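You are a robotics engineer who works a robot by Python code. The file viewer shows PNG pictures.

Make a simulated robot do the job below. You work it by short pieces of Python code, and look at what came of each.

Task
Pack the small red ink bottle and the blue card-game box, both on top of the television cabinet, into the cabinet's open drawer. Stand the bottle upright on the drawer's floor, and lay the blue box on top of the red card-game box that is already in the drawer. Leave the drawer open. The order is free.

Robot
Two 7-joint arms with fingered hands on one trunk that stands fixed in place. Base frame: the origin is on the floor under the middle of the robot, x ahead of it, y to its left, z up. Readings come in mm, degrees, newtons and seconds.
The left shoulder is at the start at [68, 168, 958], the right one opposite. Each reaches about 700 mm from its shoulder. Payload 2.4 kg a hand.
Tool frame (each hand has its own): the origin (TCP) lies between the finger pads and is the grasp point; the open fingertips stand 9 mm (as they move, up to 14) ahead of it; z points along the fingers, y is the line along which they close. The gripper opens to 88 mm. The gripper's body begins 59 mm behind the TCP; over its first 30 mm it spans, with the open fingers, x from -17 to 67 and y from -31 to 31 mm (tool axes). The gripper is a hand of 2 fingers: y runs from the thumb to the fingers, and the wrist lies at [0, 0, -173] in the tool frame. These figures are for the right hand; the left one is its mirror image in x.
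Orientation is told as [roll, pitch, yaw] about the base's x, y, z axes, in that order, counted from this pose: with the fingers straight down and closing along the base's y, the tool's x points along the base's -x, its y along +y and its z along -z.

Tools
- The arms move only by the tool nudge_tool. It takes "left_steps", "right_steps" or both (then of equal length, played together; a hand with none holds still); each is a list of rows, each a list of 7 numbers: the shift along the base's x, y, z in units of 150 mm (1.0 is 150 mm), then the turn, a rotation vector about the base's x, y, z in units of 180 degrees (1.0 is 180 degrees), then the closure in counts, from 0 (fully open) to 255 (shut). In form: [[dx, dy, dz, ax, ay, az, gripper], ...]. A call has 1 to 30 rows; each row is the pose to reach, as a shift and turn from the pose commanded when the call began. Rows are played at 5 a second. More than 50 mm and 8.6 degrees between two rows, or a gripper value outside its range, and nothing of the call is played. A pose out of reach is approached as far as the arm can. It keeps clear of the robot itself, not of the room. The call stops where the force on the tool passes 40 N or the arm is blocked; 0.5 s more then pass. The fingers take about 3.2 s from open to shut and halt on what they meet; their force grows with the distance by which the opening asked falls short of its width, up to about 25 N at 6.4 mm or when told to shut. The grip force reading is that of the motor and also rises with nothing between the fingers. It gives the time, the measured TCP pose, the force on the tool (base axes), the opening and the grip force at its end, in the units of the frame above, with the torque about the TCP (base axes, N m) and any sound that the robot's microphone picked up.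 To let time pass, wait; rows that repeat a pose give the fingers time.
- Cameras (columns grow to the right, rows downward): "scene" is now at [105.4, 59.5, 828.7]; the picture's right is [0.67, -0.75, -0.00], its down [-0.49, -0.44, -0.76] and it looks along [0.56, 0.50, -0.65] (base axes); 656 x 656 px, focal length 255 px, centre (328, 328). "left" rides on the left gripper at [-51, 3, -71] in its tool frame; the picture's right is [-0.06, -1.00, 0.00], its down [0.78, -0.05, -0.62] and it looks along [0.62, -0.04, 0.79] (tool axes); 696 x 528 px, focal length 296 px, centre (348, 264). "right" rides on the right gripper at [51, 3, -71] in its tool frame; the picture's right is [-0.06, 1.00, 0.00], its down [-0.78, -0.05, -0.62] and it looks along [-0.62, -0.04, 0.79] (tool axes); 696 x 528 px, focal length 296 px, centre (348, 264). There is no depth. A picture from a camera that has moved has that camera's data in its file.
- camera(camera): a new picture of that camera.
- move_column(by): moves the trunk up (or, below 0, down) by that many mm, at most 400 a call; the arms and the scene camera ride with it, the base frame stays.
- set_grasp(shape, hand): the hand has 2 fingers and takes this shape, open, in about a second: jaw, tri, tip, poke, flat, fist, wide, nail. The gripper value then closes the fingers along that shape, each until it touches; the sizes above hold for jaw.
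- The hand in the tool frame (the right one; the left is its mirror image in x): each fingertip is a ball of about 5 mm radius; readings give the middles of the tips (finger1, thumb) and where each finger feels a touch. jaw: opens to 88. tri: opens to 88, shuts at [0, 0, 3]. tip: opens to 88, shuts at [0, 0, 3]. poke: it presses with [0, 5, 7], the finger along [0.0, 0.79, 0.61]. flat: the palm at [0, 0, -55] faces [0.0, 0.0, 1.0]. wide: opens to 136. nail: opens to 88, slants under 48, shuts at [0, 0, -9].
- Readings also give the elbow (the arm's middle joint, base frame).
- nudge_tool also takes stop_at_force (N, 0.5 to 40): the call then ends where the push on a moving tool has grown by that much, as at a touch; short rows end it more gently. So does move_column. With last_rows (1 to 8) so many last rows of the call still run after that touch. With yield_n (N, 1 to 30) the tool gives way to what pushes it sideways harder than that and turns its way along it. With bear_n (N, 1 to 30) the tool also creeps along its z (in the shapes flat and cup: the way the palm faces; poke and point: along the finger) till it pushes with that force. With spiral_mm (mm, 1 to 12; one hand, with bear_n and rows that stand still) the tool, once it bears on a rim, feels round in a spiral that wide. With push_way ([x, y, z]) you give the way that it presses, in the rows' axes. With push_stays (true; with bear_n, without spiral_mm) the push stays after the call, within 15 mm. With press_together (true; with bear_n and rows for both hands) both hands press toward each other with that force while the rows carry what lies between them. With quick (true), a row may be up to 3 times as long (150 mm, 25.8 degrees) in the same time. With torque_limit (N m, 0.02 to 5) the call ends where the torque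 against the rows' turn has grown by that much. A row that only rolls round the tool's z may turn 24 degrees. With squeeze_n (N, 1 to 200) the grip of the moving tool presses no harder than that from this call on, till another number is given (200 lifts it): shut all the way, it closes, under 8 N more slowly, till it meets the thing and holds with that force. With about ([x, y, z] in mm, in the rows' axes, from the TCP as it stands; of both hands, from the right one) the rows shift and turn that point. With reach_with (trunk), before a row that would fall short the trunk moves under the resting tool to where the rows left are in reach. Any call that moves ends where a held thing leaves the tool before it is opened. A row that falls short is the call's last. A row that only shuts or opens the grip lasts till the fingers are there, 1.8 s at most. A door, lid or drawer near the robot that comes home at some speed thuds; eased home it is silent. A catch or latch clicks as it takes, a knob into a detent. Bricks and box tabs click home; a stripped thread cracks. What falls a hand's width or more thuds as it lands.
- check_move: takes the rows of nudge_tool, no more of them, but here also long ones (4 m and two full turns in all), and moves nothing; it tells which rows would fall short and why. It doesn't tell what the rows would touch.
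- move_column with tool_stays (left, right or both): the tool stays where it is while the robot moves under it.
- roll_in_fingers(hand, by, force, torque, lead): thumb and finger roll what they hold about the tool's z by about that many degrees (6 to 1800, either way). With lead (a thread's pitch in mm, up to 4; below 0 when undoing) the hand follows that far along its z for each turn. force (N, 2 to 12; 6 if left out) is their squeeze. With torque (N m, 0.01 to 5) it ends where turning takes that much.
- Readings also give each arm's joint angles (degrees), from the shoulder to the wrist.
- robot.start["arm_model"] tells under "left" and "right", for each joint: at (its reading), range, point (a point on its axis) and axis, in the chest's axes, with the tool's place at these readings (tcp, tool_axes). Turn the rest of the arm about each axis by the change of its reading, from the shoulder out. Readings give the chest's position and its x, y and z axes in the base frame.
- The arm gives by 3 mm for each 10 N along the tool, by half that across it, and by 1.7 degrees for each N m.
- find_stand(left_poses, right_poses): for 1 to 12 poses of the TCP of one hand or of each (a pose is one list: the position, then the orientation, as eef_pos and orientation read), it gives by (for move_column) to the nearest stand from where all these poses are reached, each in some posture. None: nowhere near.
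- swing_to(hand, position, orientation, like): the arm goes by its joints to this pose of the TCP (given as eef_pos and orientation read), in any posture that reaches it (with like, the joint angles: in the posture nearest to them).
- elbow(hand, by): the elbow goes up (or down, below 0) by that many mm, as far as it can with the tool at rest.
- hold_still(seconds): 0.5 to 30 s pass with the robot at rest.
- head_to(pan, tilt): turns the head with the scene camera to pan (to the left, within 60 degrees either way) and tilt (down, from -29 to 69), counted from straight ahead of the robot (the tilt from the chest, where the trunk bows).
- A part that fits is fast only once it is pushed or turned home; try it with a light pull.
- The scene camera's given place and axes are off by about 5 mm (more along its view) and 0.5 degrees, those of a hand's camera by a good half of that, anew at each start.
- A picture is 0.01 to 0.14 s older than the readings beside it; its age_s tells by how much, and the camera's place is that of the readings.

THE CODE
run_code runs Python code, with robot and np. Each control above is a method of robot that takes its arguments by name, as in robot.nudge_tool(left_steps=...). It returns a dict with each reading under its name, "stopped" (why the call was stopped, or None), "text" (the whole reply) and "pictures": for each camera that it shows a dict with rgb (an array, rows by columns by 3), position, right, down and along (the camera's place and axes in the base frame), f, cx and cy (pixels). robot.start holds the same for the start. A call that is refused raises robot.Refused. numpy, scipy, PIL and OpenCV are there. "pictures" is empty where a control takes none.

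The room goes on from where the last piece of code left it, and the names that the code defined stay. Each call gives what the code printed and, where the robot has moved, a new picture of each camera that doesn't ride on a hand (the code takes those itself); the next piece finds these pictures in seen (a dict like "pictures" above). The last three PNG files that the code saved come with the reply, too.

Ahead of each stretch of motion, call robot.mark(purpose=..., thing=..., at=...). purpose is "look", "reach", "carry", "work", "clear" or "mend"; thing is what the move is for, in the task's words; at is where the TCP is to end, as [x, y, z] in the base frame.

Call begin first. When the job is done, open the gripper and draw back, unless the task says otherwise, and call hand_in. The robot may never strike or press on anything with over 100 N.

Request:
begin()

```text
The code runs in /workdir/runs/start0.
time: 0.0
left_eef_pos: [243.7, 366.3, 895.6]
left_orientation: [-0.1, 0.0, 0.0]
left_ft_force: [-0.4, 0.5, -0.3]
left_torque: [0.01, 0.07, -0.03]
left_finger_gap: 88.1
left_grip_force: 0.2
left_shape: jaw
left_fingertips: [[0.3, 48.6, 3.4], [-0.3, -49.6, 3.1]]
left_joint angles: [-66.3, 76.3, 107.5, 126.3, -73.9, 115.3, -64.3]
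left_elbow: [30.5, 437.7, 958.1]
right_eef_pos: [354.2, 46.6, 825.5]
right_orientation: [-0.1, 0.0, 0.0]
right_ft_force: [0.0, 0.2, -0.3]
right_torque: [-0.01, 0.02, -0.03]
right_finger_gap: 87.9
right_grip_force: 0.0
right_shape: jaw
right_fingertips: [[0.3, 49.4, 3.9], [-0.8, -49.3, 3.7]]
right_joint angles: [85.9, 8.4, -65.2, 106.0, 80.3, -115.3, 2.1]
right_elbow: [333.8, -180.8, 896.2]
trunk travel left (down, up): [-190.0, 660.0]
chest position: [52.7, 2.6, 960.0]
chest axes: [[0.9806, -0.0005, -0.1962], [0.0002, 1.0, -0.0017], [0.1962, 0.0017, 0.9806]]
head pan, tilt: [41.8, 40.7]
at 0 s; pictures: scene
```

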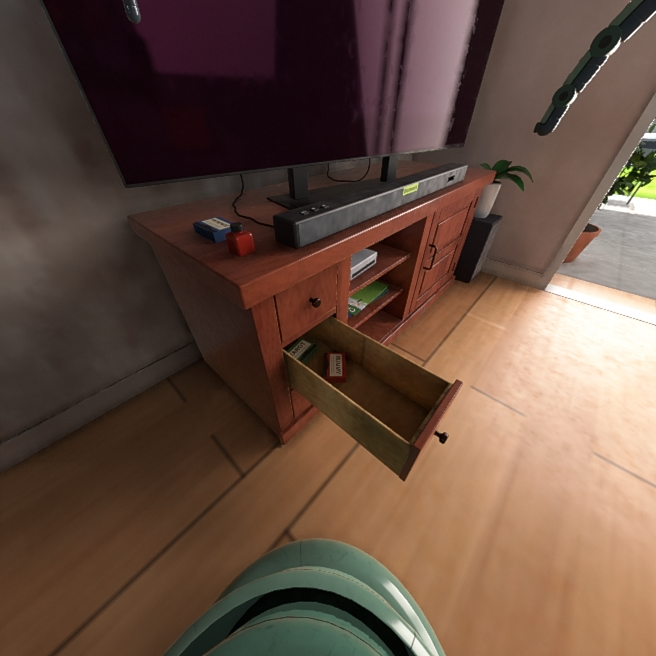

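```python
from PIL import Image
import json
print({k:v for k,v in robot.start.items() if k not in('pictures','text')})
P={}
for c in ['scene','left','right']:
    r=robot.camera(camera=c)
    p=r['pictures'][c]; P[c]=p
    print(c,{k:v for k,v in p.items() if k!='rgb'})
def up(p,name,box=None,s=3):
    im=Image.fromarray(p['rgb'])
    if box: im=im.crop(box)
    im=im.resize((int(im.width*s),int(im.height*s)),Image.BICUBIC); im.save(name)
up(P['scene'],'s.png',(110,150,490,490),3)
up(P['left'],'l.png',None,1.5);up(P['right'],'r.png',None,1.5)
```

```text
{'stopped': None, 'time': 0.0, 'left_eef_pos': [243.7, 366.3, 895.6], 'left_orientation': [-0.1, 0.0, 0.0], 'left_ft_force': [-0.4, 0.5, -0.3], 'left_torque': [0.01, 0.07, -0.03], 'left_finger_gap': 88.1, 'left_grip_force': 0.2, 'left_shape': 'jaw', 'left_fingertips': [[0.3, 48.6, 3.4], [-0.3, -49.6, 3.1]], 'left_joint angles': [-66.3, 76.3, 107.5, 126.3, -73.9, 115.3, -64.3], 'left_elbow': [30.5, 437.7, 958.1], 'right_eef_pos': [354.2, 46.6, 825.5], 'right_orientation': [-0.1, 0.0, 0.0], 'right_ft_force': [0.0, 0.2, -0.3], 'right_torque': [-0.01, 0.02, -0.03], 'right_finger_gap': 87.9, 'right_grip_force': 0.0, 'right_shape': 'jaw', 'right_fingertips': [[0.3, 49.4, 3.9], [-0.8, -49.3, 3.7]], 'right_joint angles': [85.9, 8.4, -65.2, 106.0, 80.3, -115.3, 2.1], 'right_elbow': [333.8, -180.8, 896.2], 'trunk travel left (down, up)': [-190.0, 660.0], 'chest position': [52.7, 2.6, 960.0], 'chest axes': [[0.9806, -0.0005, -0.1962], [0.0002, 1.0, -0.0017], [0.1962, 0.0017, 0.9806]], 'head pan, tilt': [41.8, 40.7], 'arm_model': {'left': {'at': [-66.28, 76.26, 107.49, 126.27, -73.94, 115.32, -64.32], 'range': [[-66.0, 170.0], [-23.0, 147.0], [-147.0, 147.0], [2.0, 144.0], [-164.0, 164.0], [-115.0, 115.0], [-172.0, 172.0]], 'point':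 [[16.8, 102.1, 0.1], [16.8, 166.2, 0.2], [-0.9, 245.0, -7.4], [-22.1, 435.0, -7.5], [41.8, 428.9, 47.4], [162.9, 362.2, 145.9], [173.8, 362.3, 92.0]], 'axis': [[0.0003, -1.0, -0.0017], [0.4052, 0.0017, -0.9142], [0.2175, -0.9715, 0.0946], [0.6533, 0.0729, -0.7536], [-0.7133, 0.3928, -0.5804], [0.4245, 0.9011, 0.0881], [-0.1991, -0.002, 0.98]], 'slides': [False, False, False, False, False, False, False], 'tcp': [197.4, 362.5, -23.7], 'tool_axes': [[-0.98, 0.0002, -0.1991], [-0.0002, 1.0, 0.002], [0.1991, 0.002, -0.98]]}, 'right': {'at': [85.86, 8.37, -65.19, 105.98, 80.35, -115.3, 2.06], 'range': [[-66.0, 170.0], [-23.0, 147.0], [-147.0, 147.0], [2.0, 144.0], [-164.0, 164.0], [-115.0, 115.0], [-172.0, 172.0]], 'point': [[16.9, -105.4, -0.2], [16.9, -169.5, -0.3], [97.0, -181.2, -5.9], [288.2, -184.1, -7.5], [306.1, -109.0, 26.8], [286.1, 44.2, 97.1], [297.1, 44.3, 43.2]], 'axis': [[0.0003, -1.0, -0.0017], [-0.0689, 0.0017, -0.9976], [0.9871, -0.1451, -0.0684], [0.0018, -0.4167, 0.9091], [-0.1175, 0.9027, 0.414], [0.9793, 0.0362, 0.1991], [0.1992, 0.0019, -0.98]], 'slides': [False, False, False, False, False, False, False], 'tcp': [320.6, 44.5, -72.5], 'tool_axes': [[-0.98, -0.0002, -0.1992], [-0.0005, 1.0, 0.0018], [0.1992, 0.0019, -0.98]]}}}
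scene {'position': array([105.4,  59.5, 828.7]), 'right': array([ 0.666 , -0.7459, -0.0009]), 'down': array([-0.4888, -0.4355, -0.7559]), 'along': array([ 0.5635,  0.5039, -0.6547]), 'f': 255.4, 'cx': 328.0, 'cy': 328.0, 'age_s': 0.037}
left {'position': array([295.4, 369.4, 966.2]), 'right': array([ 0.0623, -0.998 ,  0.002 ]), 'down': array([-0.7838, -0.0476,  0.6193]), 'along': array([-0.6179, -0.0402, -0.7852]), 'f': 295.9, 'cx': 348.0, 'cy': 264.0, 'age_s': 0.034}
right {'position': array([304.2,  50.6, 896.5]), 'right': array([ 6.210e-02,  9.981e-01, -8.000e-04]), 'down': array([ 0.7855, -0.0484,  0.6169]), 'along': array([ 0.6157, -0.039 , -0.7871]), 'f': 295.9, 'cx': 348.0, 'cy': 264.0, 'age_s': 0.036}
at 0 s; pictures: s.png, l.png, r.png
```

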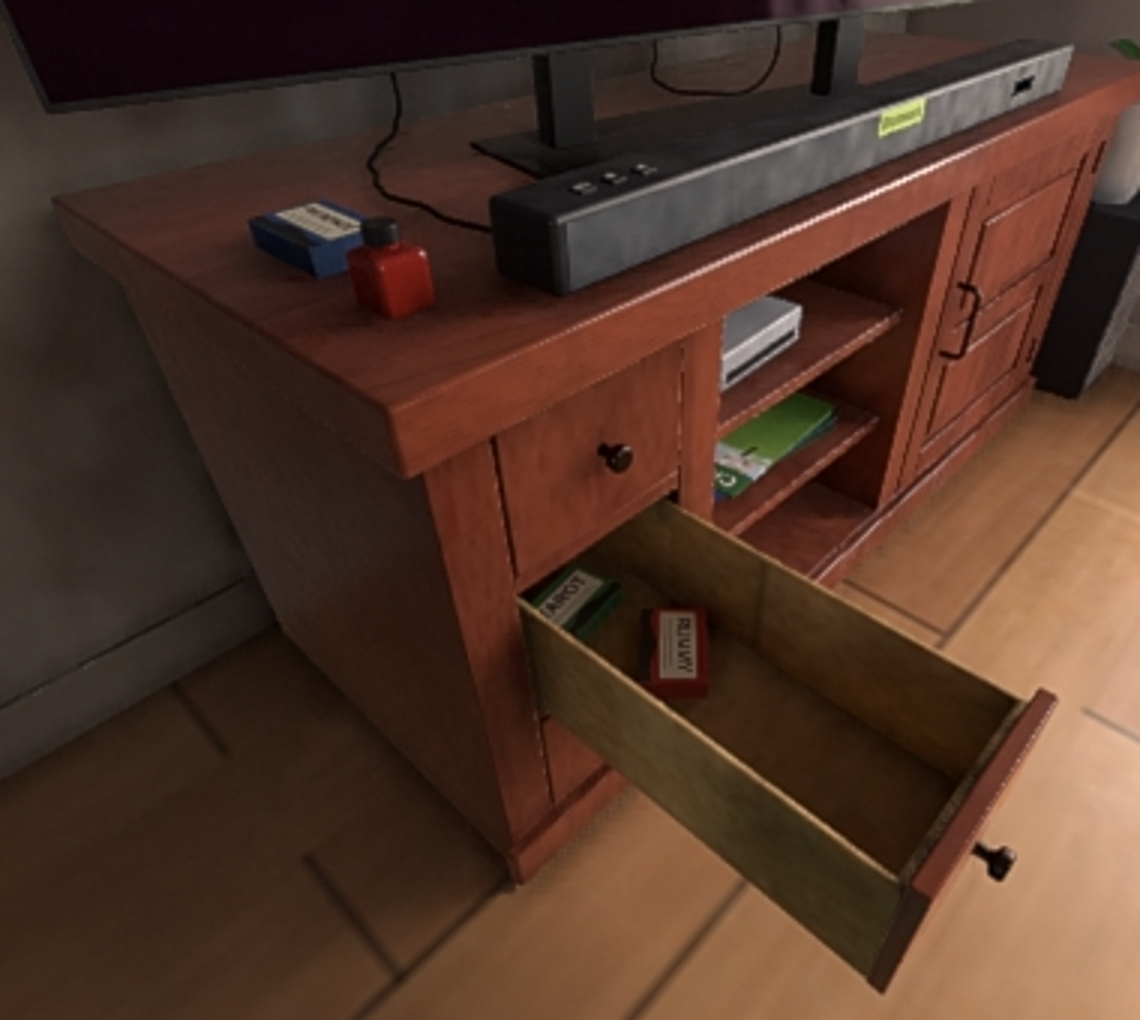

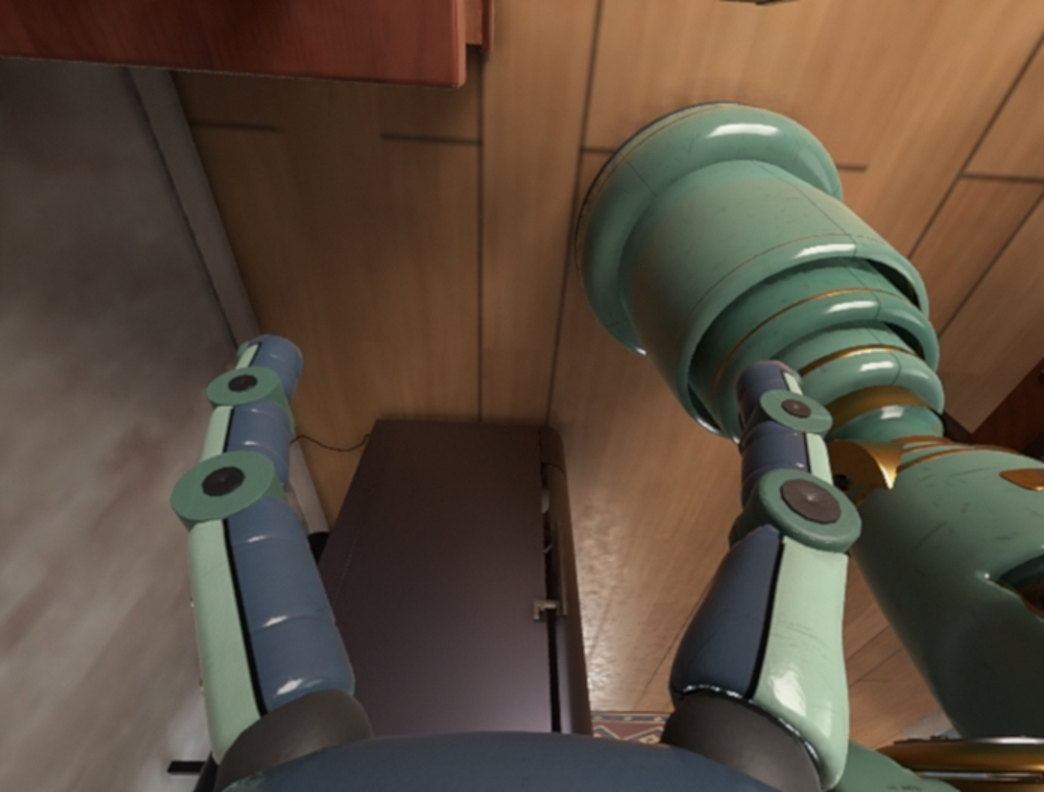

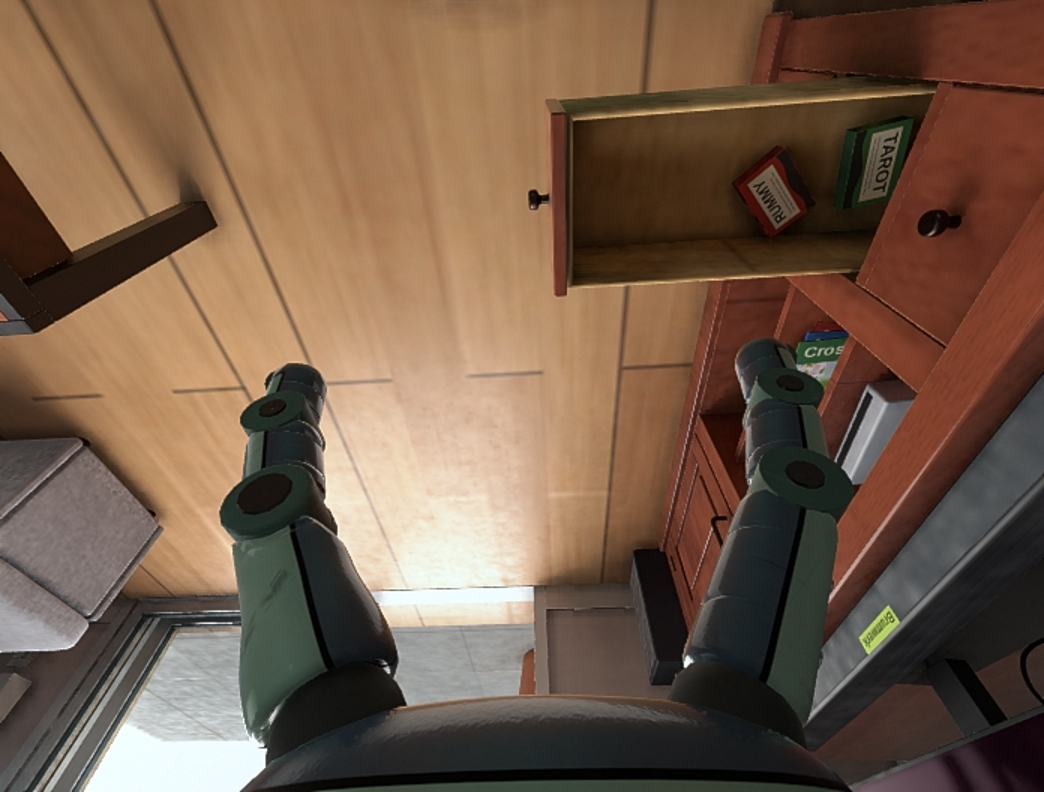

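```python
import cv2
P0=dict(P)
def crop(p,name,box,s,gam=0.75,grid=10):
    im=p['rgb']
    im=(255*(im/255.)**gam).astype(np.uint8)
    x0,y0,x1,y1=box
    im=cv2.resize(im[y0:y1,x0:x1],None,fx=s,fy=s,interpolation=cv2.INTER_CUBIC)
    im=im.copy()
    for x in range((x0//grid+1)*grid,x1,grid):
        X=int((x-x0)*s); cv2.line(im,(X,0),(X,8),(255,255,0),1); cv2.putText(im,str(x),(X-12,22),0,0.4,(255,255,0),1)
    for y in range((y0//grid+1)*grid,y1,grid):
        Y=int((y-y0)*s); cv2.line(im,(0,Y),(8,Y),(255,255,0),1); cv2.putText(im,str(y),(10,Y+4),0,0.4,(255,255,0),1)
    Image.fromarray(im).save(name)
def ray(p,u,v):
    d=p['along']+p['right']*(u-p['cx'])/p['f']+p['down']*(v-p['cy'])/p['f']
    return np.array(p['position']),d/np.linalg.norm(d)
def tri(*obs):
    A=np.zeros((3,3));b=np.zeros(3)
    rs=[ray(*o) for o in obs]
    for o,d in rs:
        M=np.eye(3)-np.outer(d,d);A+=M;b+=M@o
    x=np.linalg.solve(A,b)
    return x.round(1),[round(float(np.linalg.norm(np.cross(x-o,d))),1) for o,d in rs]
def onz(p,u,v,z):
    o,d=ray(p,u,v); return (o+d*(z-o[2])/d[2]).round(1)
def proj(p,X):
    d=np.array(X)-p['position']; z=d@p['along']
    return np.stack([p['cx']+p['f']*(d@p['right'])/z,p['cy']+p['f']*(d@p['down'])/z],-1)
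crop(P['scene'],'a.png',(180,200,280,280),11)
crop(P['scene'],'b.png',(270,305,370,395),11,0.6)
crop(P['right'],'c.png',(470,50,640,190),7,0.6)
```

```text
at 0 s; pictures: a.png, b.png, c.png
```

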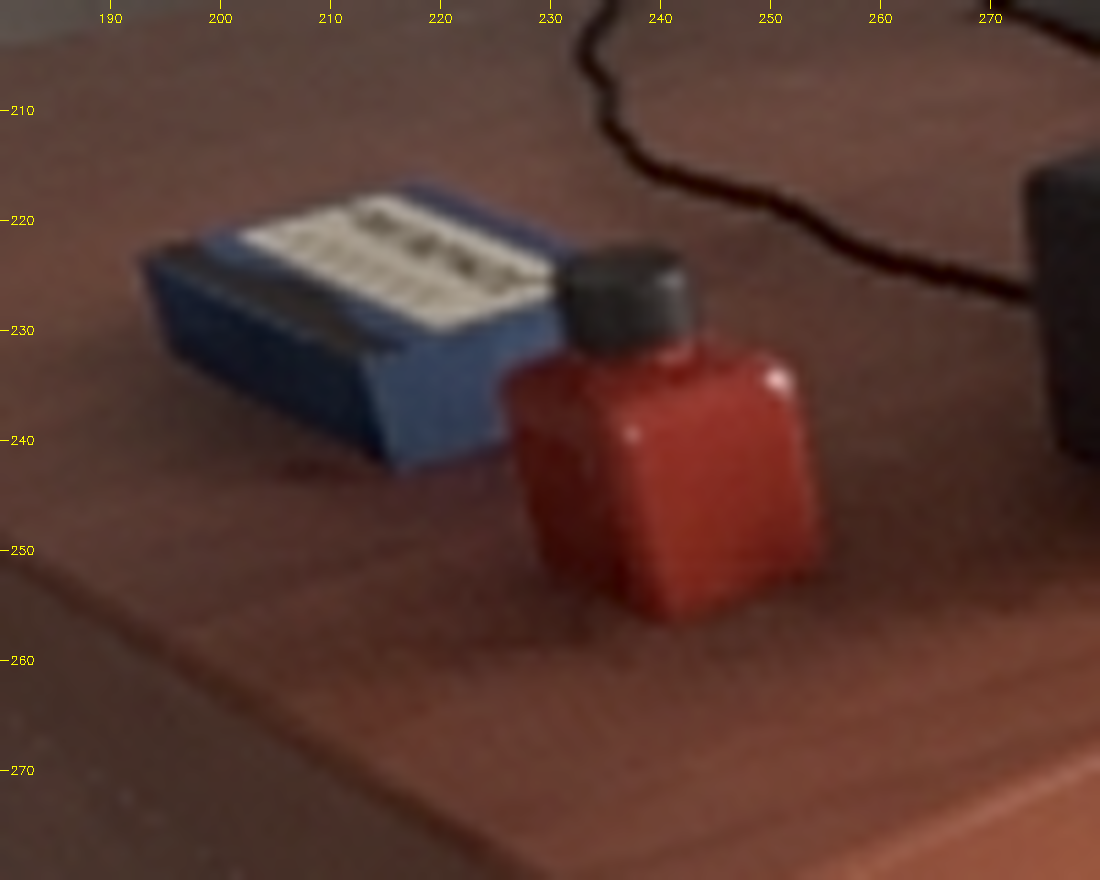

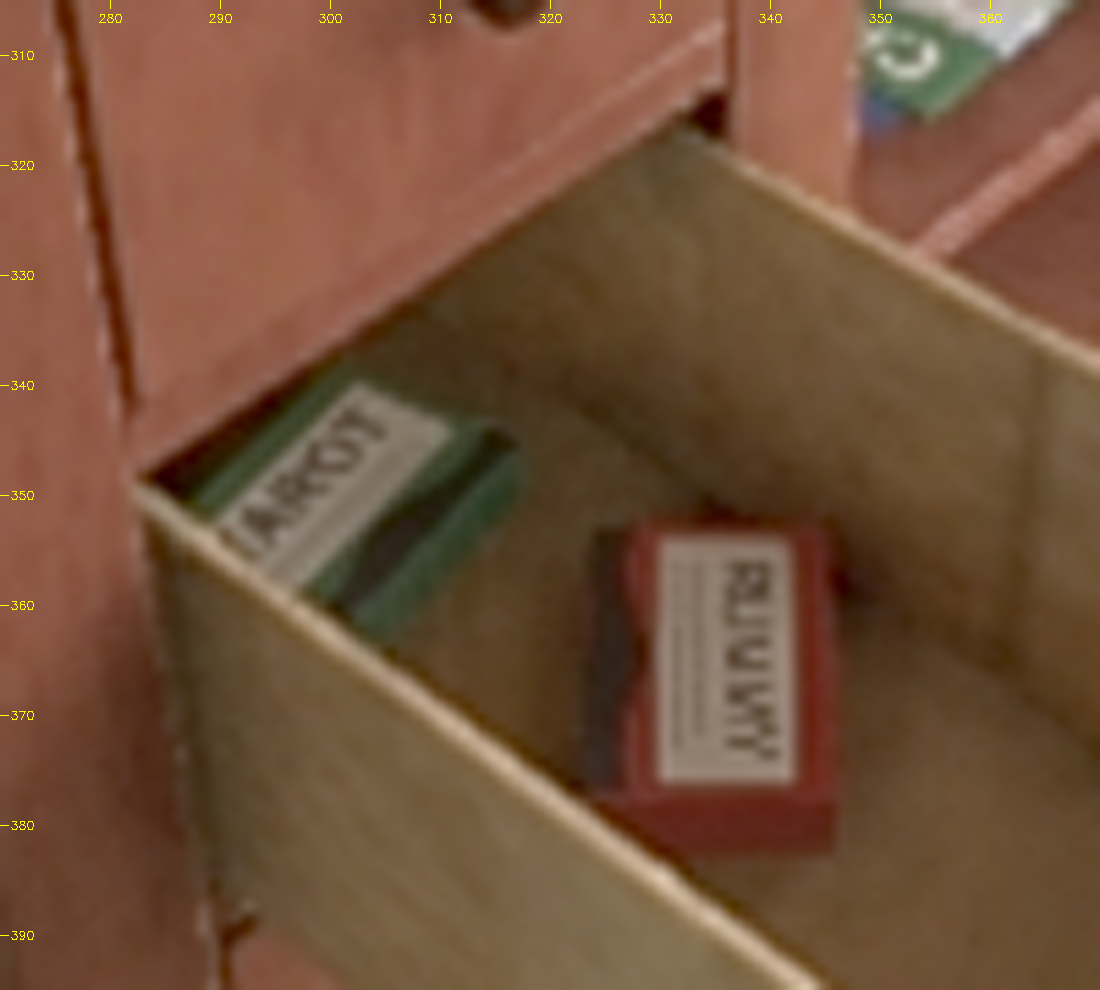

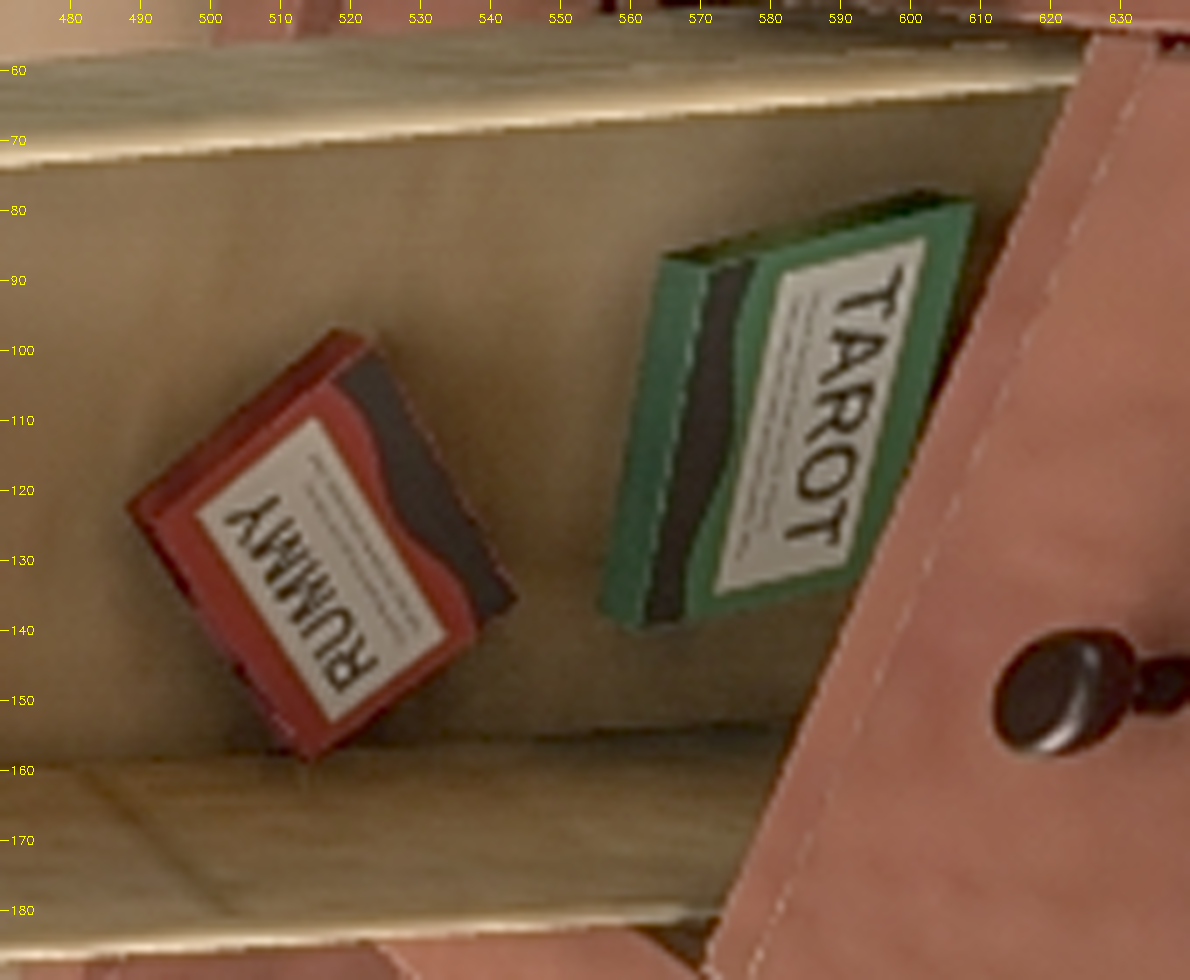

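```python
S,L,R=P0['scene'],P0['left'],P0['right']
for a,b in [((329.8,353.9),(533.7,140.6)),((342,353.8),(517.6,153.1)),((342.5,376),(498.1,123)),((329.7,376.2),(515.1,109.6)),
  ((302.7,339.7),(590.3,130.7)),((311.4,344),(572.1,134.9))]:
    print(tri((S,*a),(R,*b)))
print('knob up',tri((S,110+618/3,150+458/3),(R,622,149)))
print('knob drawer',tri((S,110+1001/3,150+863/3),(R,534/1.5,200/1.5)))
crop(S,'a.png',(220,260,470,490),5,0.7)
crop(L,'b.png',(220,0,370,100),7,0.7)
crop(R,'c.png',(340,0,696,280),3.4,0.7,20)
```

```text
(array([498.2, 407.2, 276.1]), [3.6, 3.6])
(array([519.7, 379. , 280.2]), [4.5, 4.5])
(array([461.2, 328.6, 273.4]), [4.1, 4.1])
(array([440.4, 357.1, 268.5]), [4.3, 4.3])
(array([485. , 508.9, 279.6]), [3.9, 3.9])
(array([491.6, 477.9, 276.8]), [4.5, 4.5])
knob up (array([451.4, 409.1, 484.6]), [2.9, 2.9])
knob drawer (array([454.2,  52.1, 307.6]), [3.7, 3.7])
at 0 s; pictures: a.png, b.png, c.png
```

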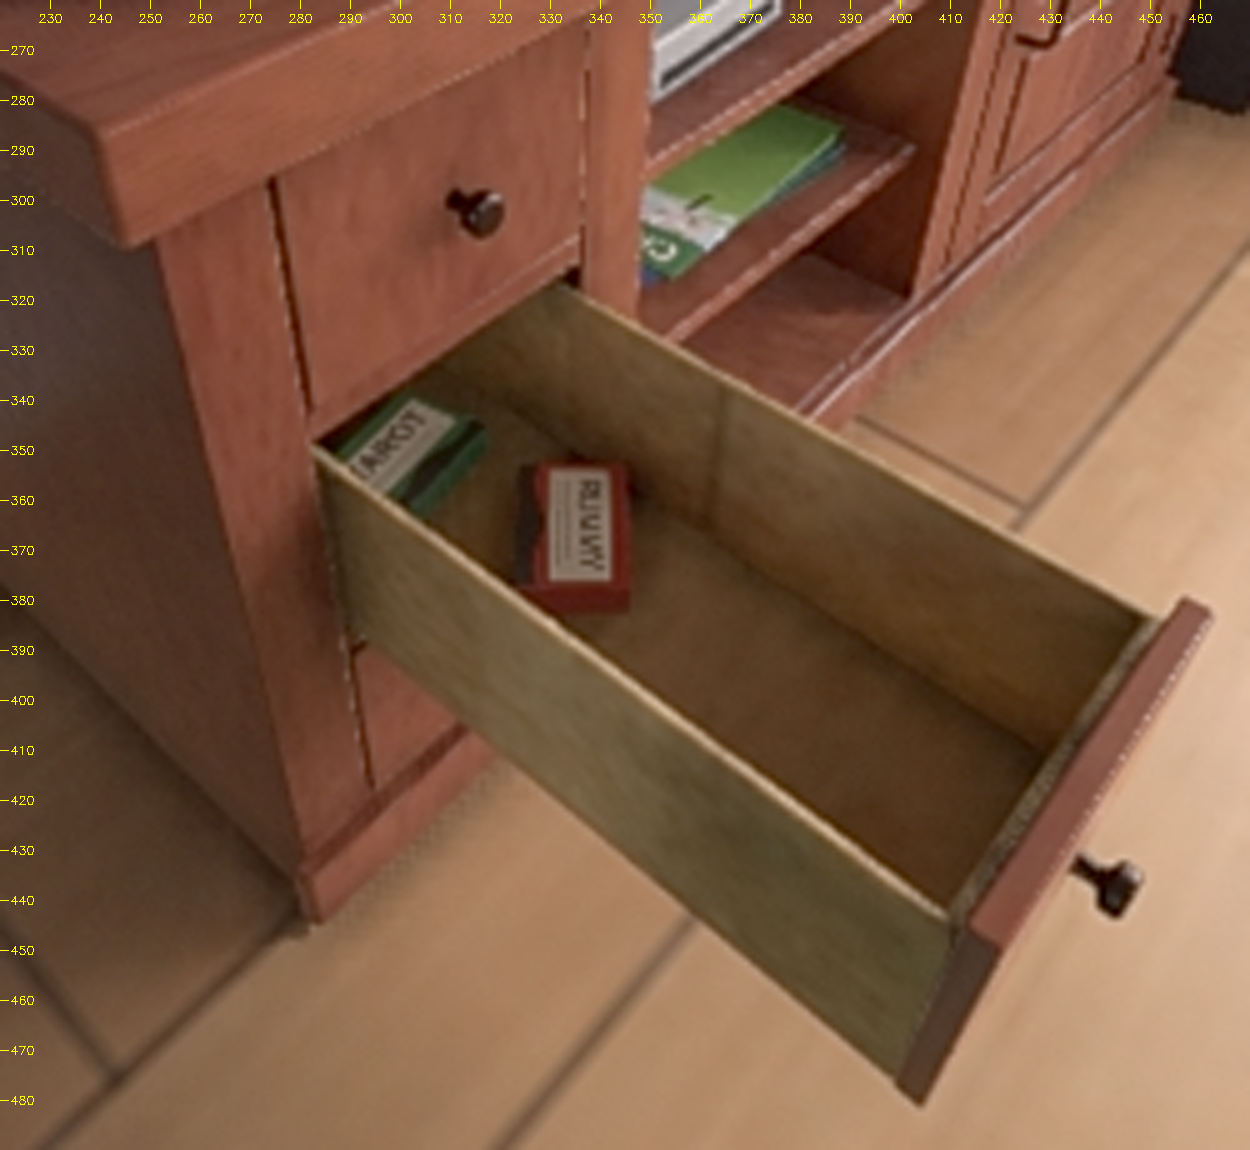

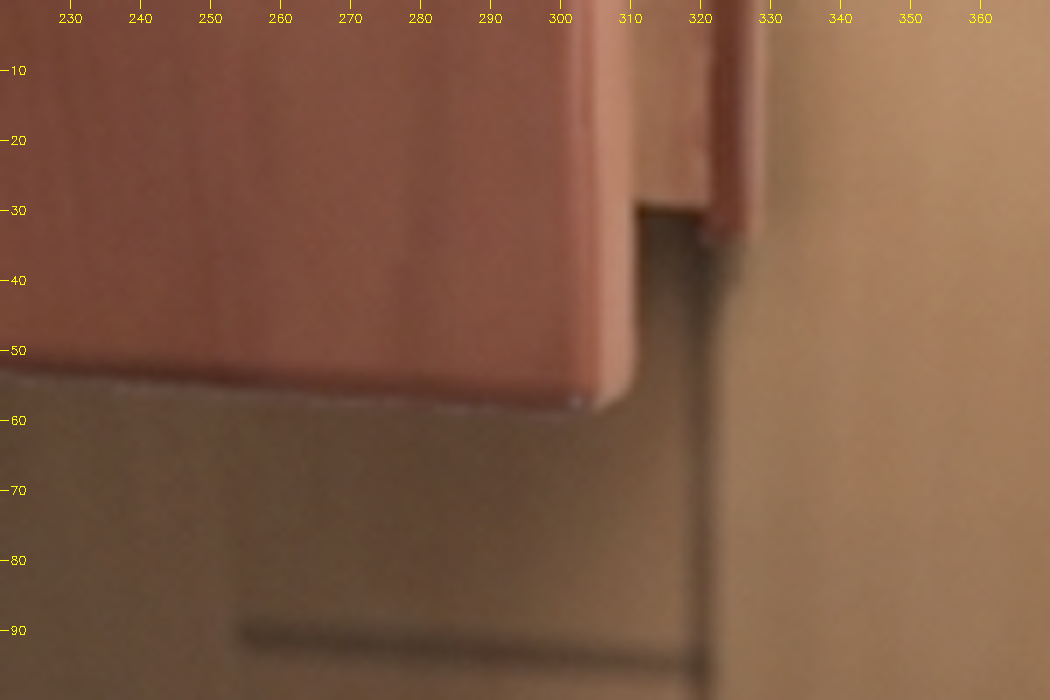

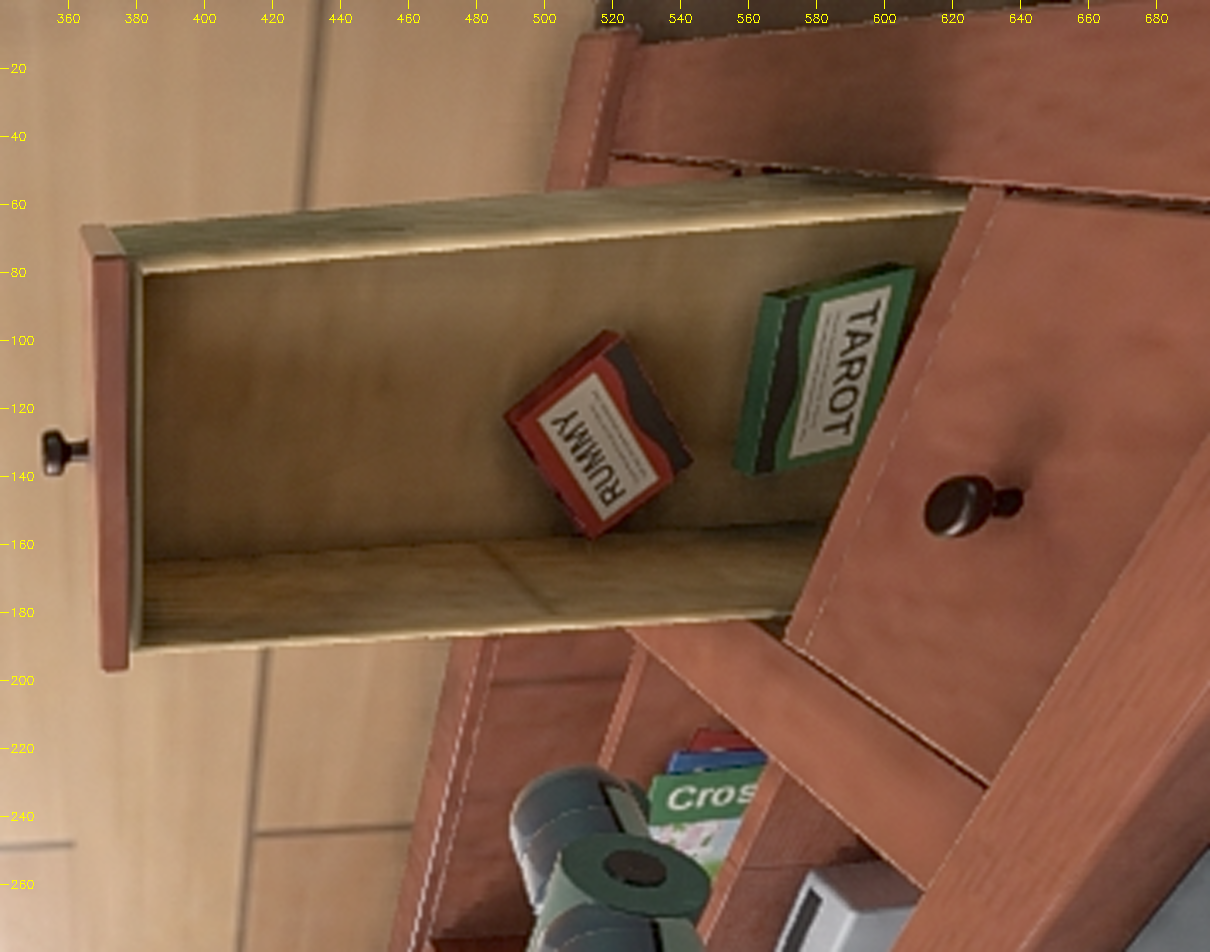

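```python
fs=lambda x,y:(220+x/5,260+y/5)
fl=lambda x,y:(220+x/7,y/7)
fr=lambda x,y:(340+x/3.4,y/3.4)
print('top corner',tri((S,*fs(97,133)),(L,*fl(590,403))))
print('front top near outer',tri((S,*fs(999,949)),(R,*fr(93,257))))
print('front top near inner',tri((S,*fs(969,925)),(R,*fr(126,256))))
print('front top far outer',tri((S,*fs(1213,612)),(R,*fr(102,671))))
print('front top far inner',tri((S,*fs(1186,597)),(R,*fr(129,669))))
print('front bottom near outer',tri((S,*fs(921,1106)),(R,*fr(82,226))))
print('near rim at cab',tri((S,*fs(315,447)),(R,*fr(966,203))))
print('far rim at cab',tri((S,*fs(581,291)),(R,*fr(745,619))))
print('upper drawer low-left',tri((S,*fs(311,412)),(R,*fr(1005,190))))
print('plinth',tri((S,*fs(306,875)),(R,*fr(620,30)),(L,*fl(755,238))))
print('floor T',tri((S,*fs(117,1078)),(L,*fl(706,668))), onz(S,*fs(117,1078),0),onz(L,*fl(706,668),0))
print('floor T2',tri((S,*fs(1030,510)),(R,*fr(253,835))), onz(S,*fs(1030,510),0),onz(R,*fr(253,835),0))
print('label bar',tri((S,110+902/3,150+117/3),(R,880/1.5,629/1.5)))
```

```text
top corner (array([274.5, 409.2, 606.9]), [3.3, 3.3])
front top near outer (array([356.3,  73.7, 381.8]), [1.8, 1.8])
front top near inner (array([356.6,  86.6, 382.7]), [3.1, 3.1])
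front top far outer (array([551. ,  72.9, 380.3]), [3.5, 3.5])
front top far inner (array([549.4,  86. , 382.6]), [5.0, 5.0])
front bottom near outer (array([356.1,  73.5, 236.9]), [3.3, 3.3])
near rim at cab (array([360.5, 440.6, 378.3]), [4.2, 4.2])
far rim at cab (array([545.6, 423.4, 373.1]), [1.8, 1.8])
upper drawer low-left (array([353.1, 427.1, 415.1]), [3.0, 3.0])
plinth (array([287.7, 414.6,  79.8]), [1.7, 1.8, 1.3])
floor T (array([148.8, 434.2,  12.3]), [2.1, 2.1]) [151.3 438.7   0. ] [145.1 436.    0. ]
floor T2 (array([925.8, 242.6,   9.5]), [9.8, 9.8]) [932.2 234.6   0. ] [934.8 254.8   0. ]
label bar (array([843.9, 416.8, 660.5]), [5.8, 5.8])
at 0 s; pictures: none, as the robot has not moved
```

```python
fa=lambda x,y:(180+x/11,200+y/11)
for z in (600,607):
    print('z',z)
    print('bottle bottom front',onz(S,*fa(672,625),z),'right',onz(S,*fa(828,560),z),'left',onz(S,*fa(540,565),z))
    print('box bottom front',onz(S,*fa(397,475),z),'left',onz(S,*fa(172,350),z))
    for h in (20,25,28):
        print(h,'box top',[onz(S,*fa(*q),z+h) for q in [(365,358),(138,256),(420,178)]])
    for h in (55,60,65): print(h,'cap top',onz(S,*fa(620,262),z+h))
    print('back corner',onz(S,110+53/3,150+200/3,z))
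    print('bar',onz(S,110+562/3,150+296/3,z),onz(S,110+497/3,150+272/3,z))
    print('tv foot',onz(S,110+472/3,150+146/3,z),'post',onz(S,110+556/3,150+150/3,z+8),onz(S,110+539/3,150+142/3,z+8),onz(S,110+595/3,150+143/3,z+8))
def ony(p,u,v,y):
    o,d=ray(p,u,v); return (o+d*(y-o[1])/d[1]).round(1)
for y in (600,620,650,680): print('tv corner',ony(S,126,187,y),ony(S,465,146,y),ony(S,43,0,y))
crop(S,'a.png',(100,130,340,290),5,0.6)
crop(R,'b.png',(500,300,696,528),5,0.6)
```

```text
z 600
bottle bottom front [349.2 512.6 600. ] right [385.1 514.3 600. ] left [347.3 553.5 600. ]
box bottom front [351.5 612.6 600. ] left [354.4 712.  600. ]
20 box top [array([356.2, 622. , 620. ]), array([354.4, 713.1, 620. ]), array([422.4, 714.8, 620. ])]
25 box top [array([350.2, 608.5, 625. ]), array([348.4, 697.4, 625. ]), array([414.8, 699.1, 625. ])]
28 box top [array([346.6, 600.4, 628. ]), array([344.8, 688. , 628. ]), array([410.2, 689.6, 628. ])]
55 cap top [368.4 536.  655. ]
60 cap top [360.8 522.2 660. ]
65 cap top [353.3 508.5 665. ]
back corner [284.5 960.8 600. ]
bar [451.5 456.5 600. ] [448.5 524.7 600. ]
tv foot [654.9 818.4 600. ] post [684.3 713.9 608. ] [693.4 750.6 608. ] [730.6 702.7 608. ]
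z 607
bottle bottom front [341.8 498.7 607. ] right [376.6 500.4 607. ] left [339.9 538.4 607. ]
box bottom front [344.  595.7 607. ] left [346.8 692.1 607. ]
20 box top [array([347.8, 603.1, 627. ]), array([346. , 691.1, 627. ]), array([411.7, 692.8, 627. ])]
25 box top [array([341.8, 589.6, 632. ]), array([340.1, 675.5, 632. ]), array([404.1, 677.1, 632. ])]
28 box top [array([338.2, 581.5, 635. ]), array([336.5, 666.1, 635. ]), array([399.6, 667.7, 635. ])]
55 cap top [357.8 516.8 662. ]
60 cap top [350.2 503.  667. ]
65 cap top [342.7 489.3 672. ]
back corner [279.1 933.2 607. ]
bar [440.9 444.4 607. ] [438.  510.5 607. ]
tv foot [638.1 795.2 607. ] post [665.9 693.1 615. ] [674.8 728.7 615. ] [710.7 682.3 615. ]
tv corner [229.6 600.  732.8] [1761.7  600.   676.6] [233.2 600.  919.1]
tv corner [234.2 620.  729.3] [1823.  620.  671.] [237.9 620.  922.5]
tv corner [241.1 650.  724. ] [1914.9  650.   662.6] [245.  650.  927.5]
tv corner [248.  680.  718.6] [2006.9  680.   654.1] [252.1 680.  932.5]
at 0 s; pictures: a.png, b.png
```

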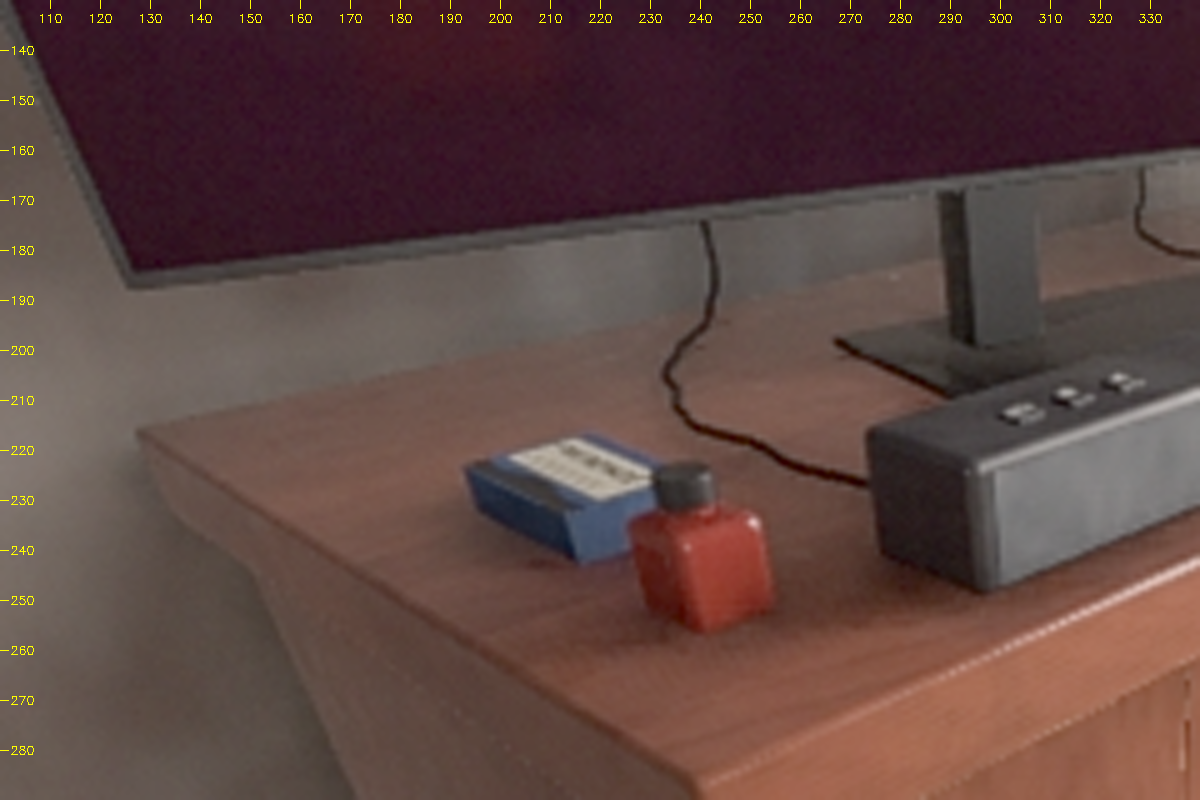

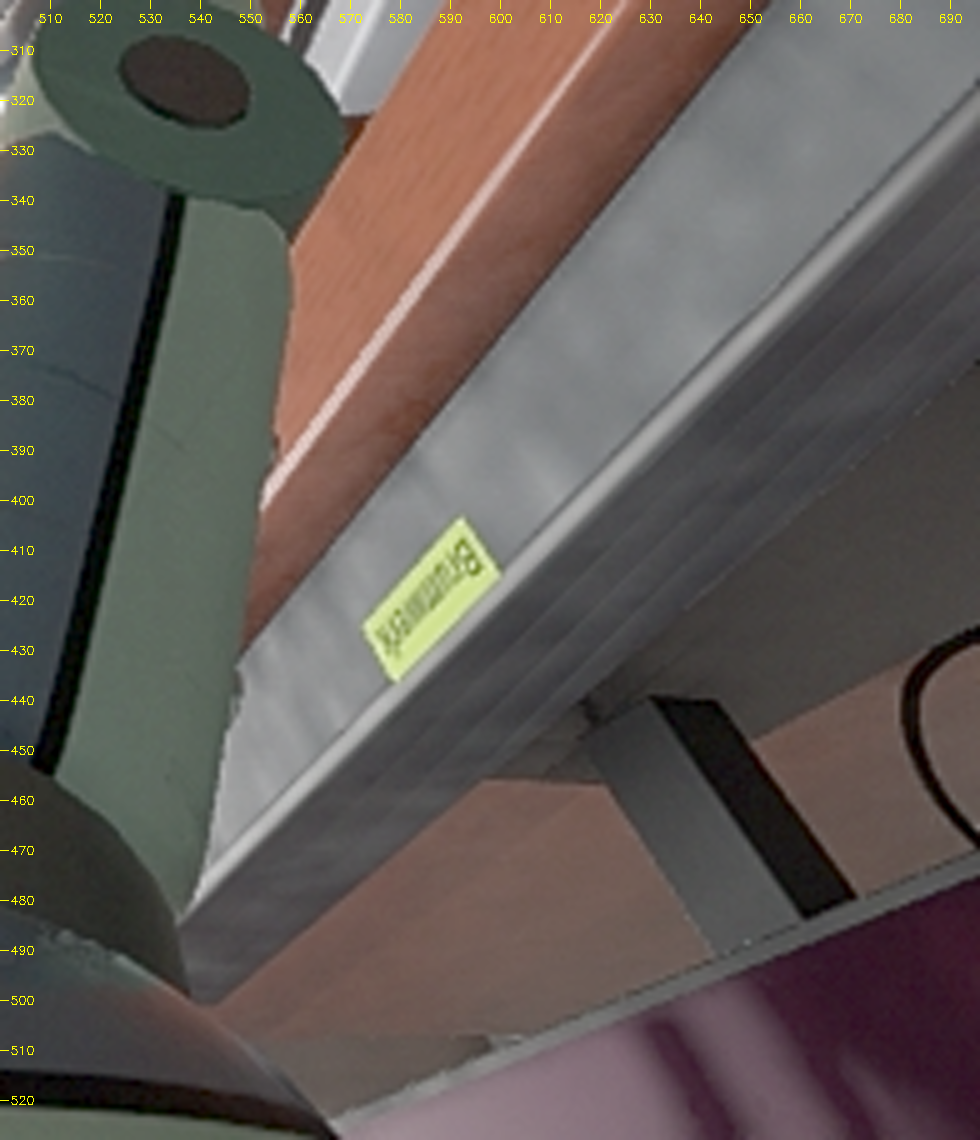

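```python
def plane(p,a,b):
    o,d1=ray(p,*a);_,d2=ray(p,*b);n=np.cross(d1,d2);n/=np.linalg.norm(n);return n,n@o
def line_at_x(pls,x):
    A=np.array([n for n,_ in pls]);b=np.array([c for _,c in pls])-A[:,0]*x
    return np.r_[x,np.linalg.lstsq(A[:,1:],b,rcond=None)[0]].round(1)
pS=plane(S,(100+128/5,130+290/5),(340,130+164/5)); pR=plane(R,(500+316/5,300+1117/5),(696,300+848/5))
for x in (380,700,1000,1300): print(line_at_x([pS,pR],x))
poses={'bottle':[362,522,632,0,-25,0],'bottle_put':[460,220,275,0,-25,20],'box':[380,645,615,0,-38,90],'box_put':[474,373,283,0,-38,41]}
for k,v in poses.items():
    print(k,robot.find_stand(left_poses=[v])['text'])
print(robot.find_stand(left_poses=list(poses.values()))['text'])
```

```text
[380.  857.8 681.4]
[700.  799.8 677.9]
[1000.   745.4  674.6]
[1300.   691.1  671.3]
bottle by: -100.0
bottle_put by: None
box by: -100.0
box_put by: None
by: None
at 0 s; pictures: scene
```

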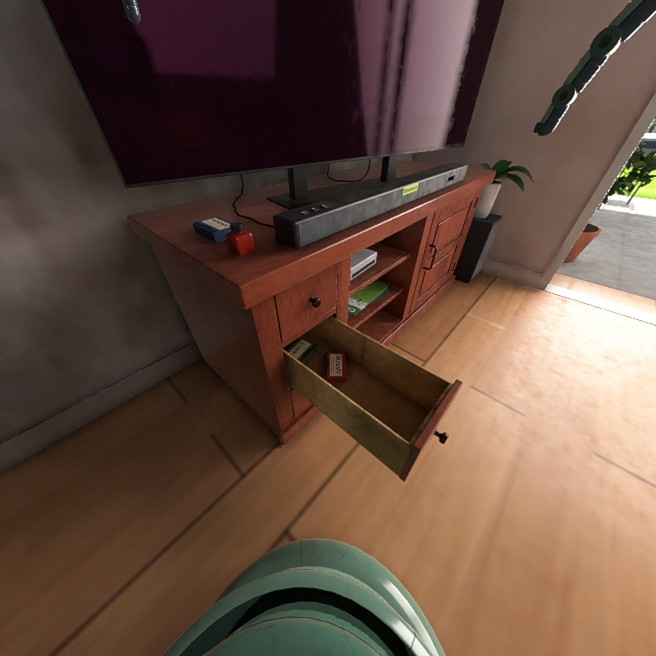

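```python
import time
t=time.time()
def fs_(p,hand='left'):
    r=robot.find_stand(**{hand+'_poses':[p]}); return r.get('by')
for pos in ([474,373,283],[460,361,283],[474,373,300],[474,373,330]):
    for yaw in (41,):
        print(pos,[(th,fs_(pos+[0,-th,yaw])) for th in (0,15,25,35,45)])
for pos in ([460,220,275],[430,200,280],[410,180,290],[430,200,300]):
    print(pos,[(th,fs_(pos+[0,-th,0])) for th in (0,15,25,35,45)])
print(time.time()-t)
```

```text
[474, 373, 283] [(0, None), (15, None), (25, None), (35, None), (45, None)]
[460, 361, 283] [(0, None), (15, None), (25, None), (35, None), (45, None)]
[474, 373, 300] [(0, None), (15, None), (25, None), (35, None), (45, None)]
[474, 373, 330] [(0, None), (15, None), (25, None), (35, None), (45, None)]
[460, 220, 275] [(0, None), (15, None), (25, None), (35, None), (45, None)]
[430, 200, 280] [(0, None), (15, None), (25, None), (35, None), (45, None)]
[410, 180, 290] [(0, None), (15, -100.0), (25, -100.0), (35, -100.0), (45, -100.0)]
[430, 200, 300] [(0, None), (15, -100.0), (25, -100.0), (35, -100.0), (45, -100.0)]
5.902724742889404
at 0 s; pictures: scene
```

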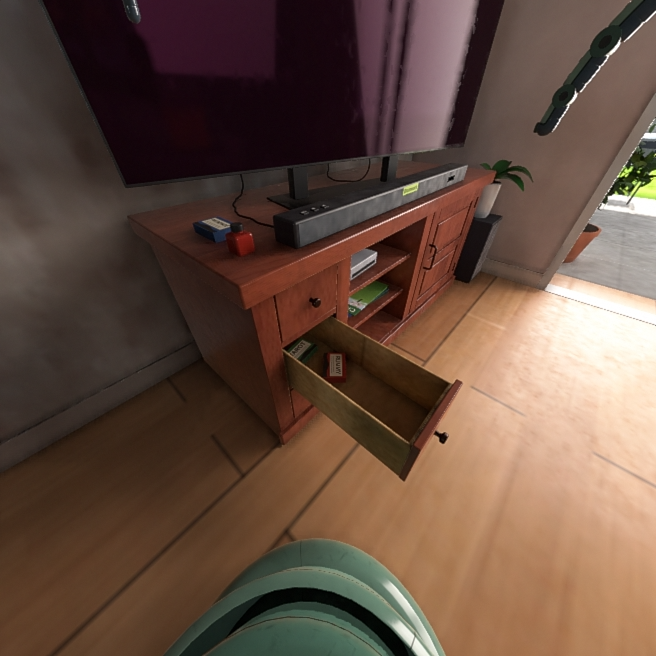

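```python
from scipy.spatial.transform import Rotation as Rot, Slerp
R0=np.diag([-1.,1,-1])
def ori2R(o): return Rot.from_euler('xyz',o,degrees=True).as_matrix()@R0
def R2ori(Rm): return Rot.from_matrix(Rm@R0).as_euler('xyz',degrees=True)
st=robot.start
def row(p0,Ra,p,Rb,g):
    return list((np.array(p)-p0)/150)+list(Rot.from_matrix(Rb@Ra.T).as_rotvec()/np.pi)+[g]
p0=np.array(st['left_eef_pos']);Ra=ori2R(st['left_orientation'])
for k,v in poses.items():
    print(k,robot.check_move(left_steps=[row(p0,Ra,v[:3],ori2R(v[3:]),0)])['text'])
AM=st['arm_model']
def fk(q,hand='left',chest=None):
    m=AM[hand];Rm=np.eye(3);t=np.zeros(3);pts=[];axs=[]
    for i in range(7):
        a=np.array(m['axis'][i]);a/=np.linalg.norm(a);p=np.array(m['point'][i])
        pts.append(Rm@p+t);axs.append(Rm@a)
        Ri=Rot.from_rotvec(a*np.radians(q[i]-m['at'][i])).as_matrix()
        t=Rm@(p-Ri@p)+t;Rm=Rm@Ri
    tcp=Rm@np.array(m['tcp'])+t;Rt=Rm@np.array(m['tool_axes']).T
    cp,ca=chest
    return ca@tcp+cp,ca@Rt,[ca@p+cp for p in pts],[ca@a for a in axs]
def chest_of(r): return np.array(r['chest position']),np.array(r['chest axes']).T
o=fk(st['left_joint angles'],'left',chest_of(st));print(o[0],R2ori(o[1]),np.round(o[2]))
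```

```text
bottle every row is in reach
left fingertips at the last pose, as now bent (base frame): [[362.0, 569.0, 631.0], [362.0, 470.0, 631.0]]
bottle_put left hand would fall short: row 1 (row 1: joint 1, 2 at its end (1 is at the shoulder); short by 312.0 mm and 15.0 degrees; the last pose is in reach with the trunk moved by -150.0 mm; with reach_with the robot looks for a place from which the rows are in reach)
left fingertips at the last pose, as now bent (base frame): [[443.0, 265.0, 274.0], [477.0, 172.0, 274.0]]
box left hand would fall short: row 1 (row 1: joint 1 at its end (1 is at the shoulder); short by 46.0 mm and 10.0 degrees; another posture of the arm reaches the last pose; with reach_with the robot looks for a place from which the rows are in reach)
left fingertips at the last pose, as now bent (base frame): [[330.0, 645.0, 615.0], [429.0, 645.0, 615.0]]
box_put left hand would fall short: row 1 (row 1: joint 1 at its end (1 is at the shoulder); short by 301.0 mm and 26.0 degrees; the last pose is in reach with the trunk moved by -150.0 mm; with reach_with the robot looks for a place from which the rows are in reach)
left fingertips at the last pose, as now bent (base frame): [[442.0, 410.0, 283.0], [507.0, 335.0, 283.0]]
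[241.78586211 364.6507278  897.39377388] [-1.13414893e-04 -1.59588557e-01 -8.31605624e-02] [[  69.  105.  957.]
 [  69.  169.  957.]
 [  50.  248.  953.]
 [  30.  438.  956.]
 [ 103.  431.  998.]
 [ 241.  365. 1070.]
 [ 241.  365. 1015.]]
at 0 s; pictures: scene
```

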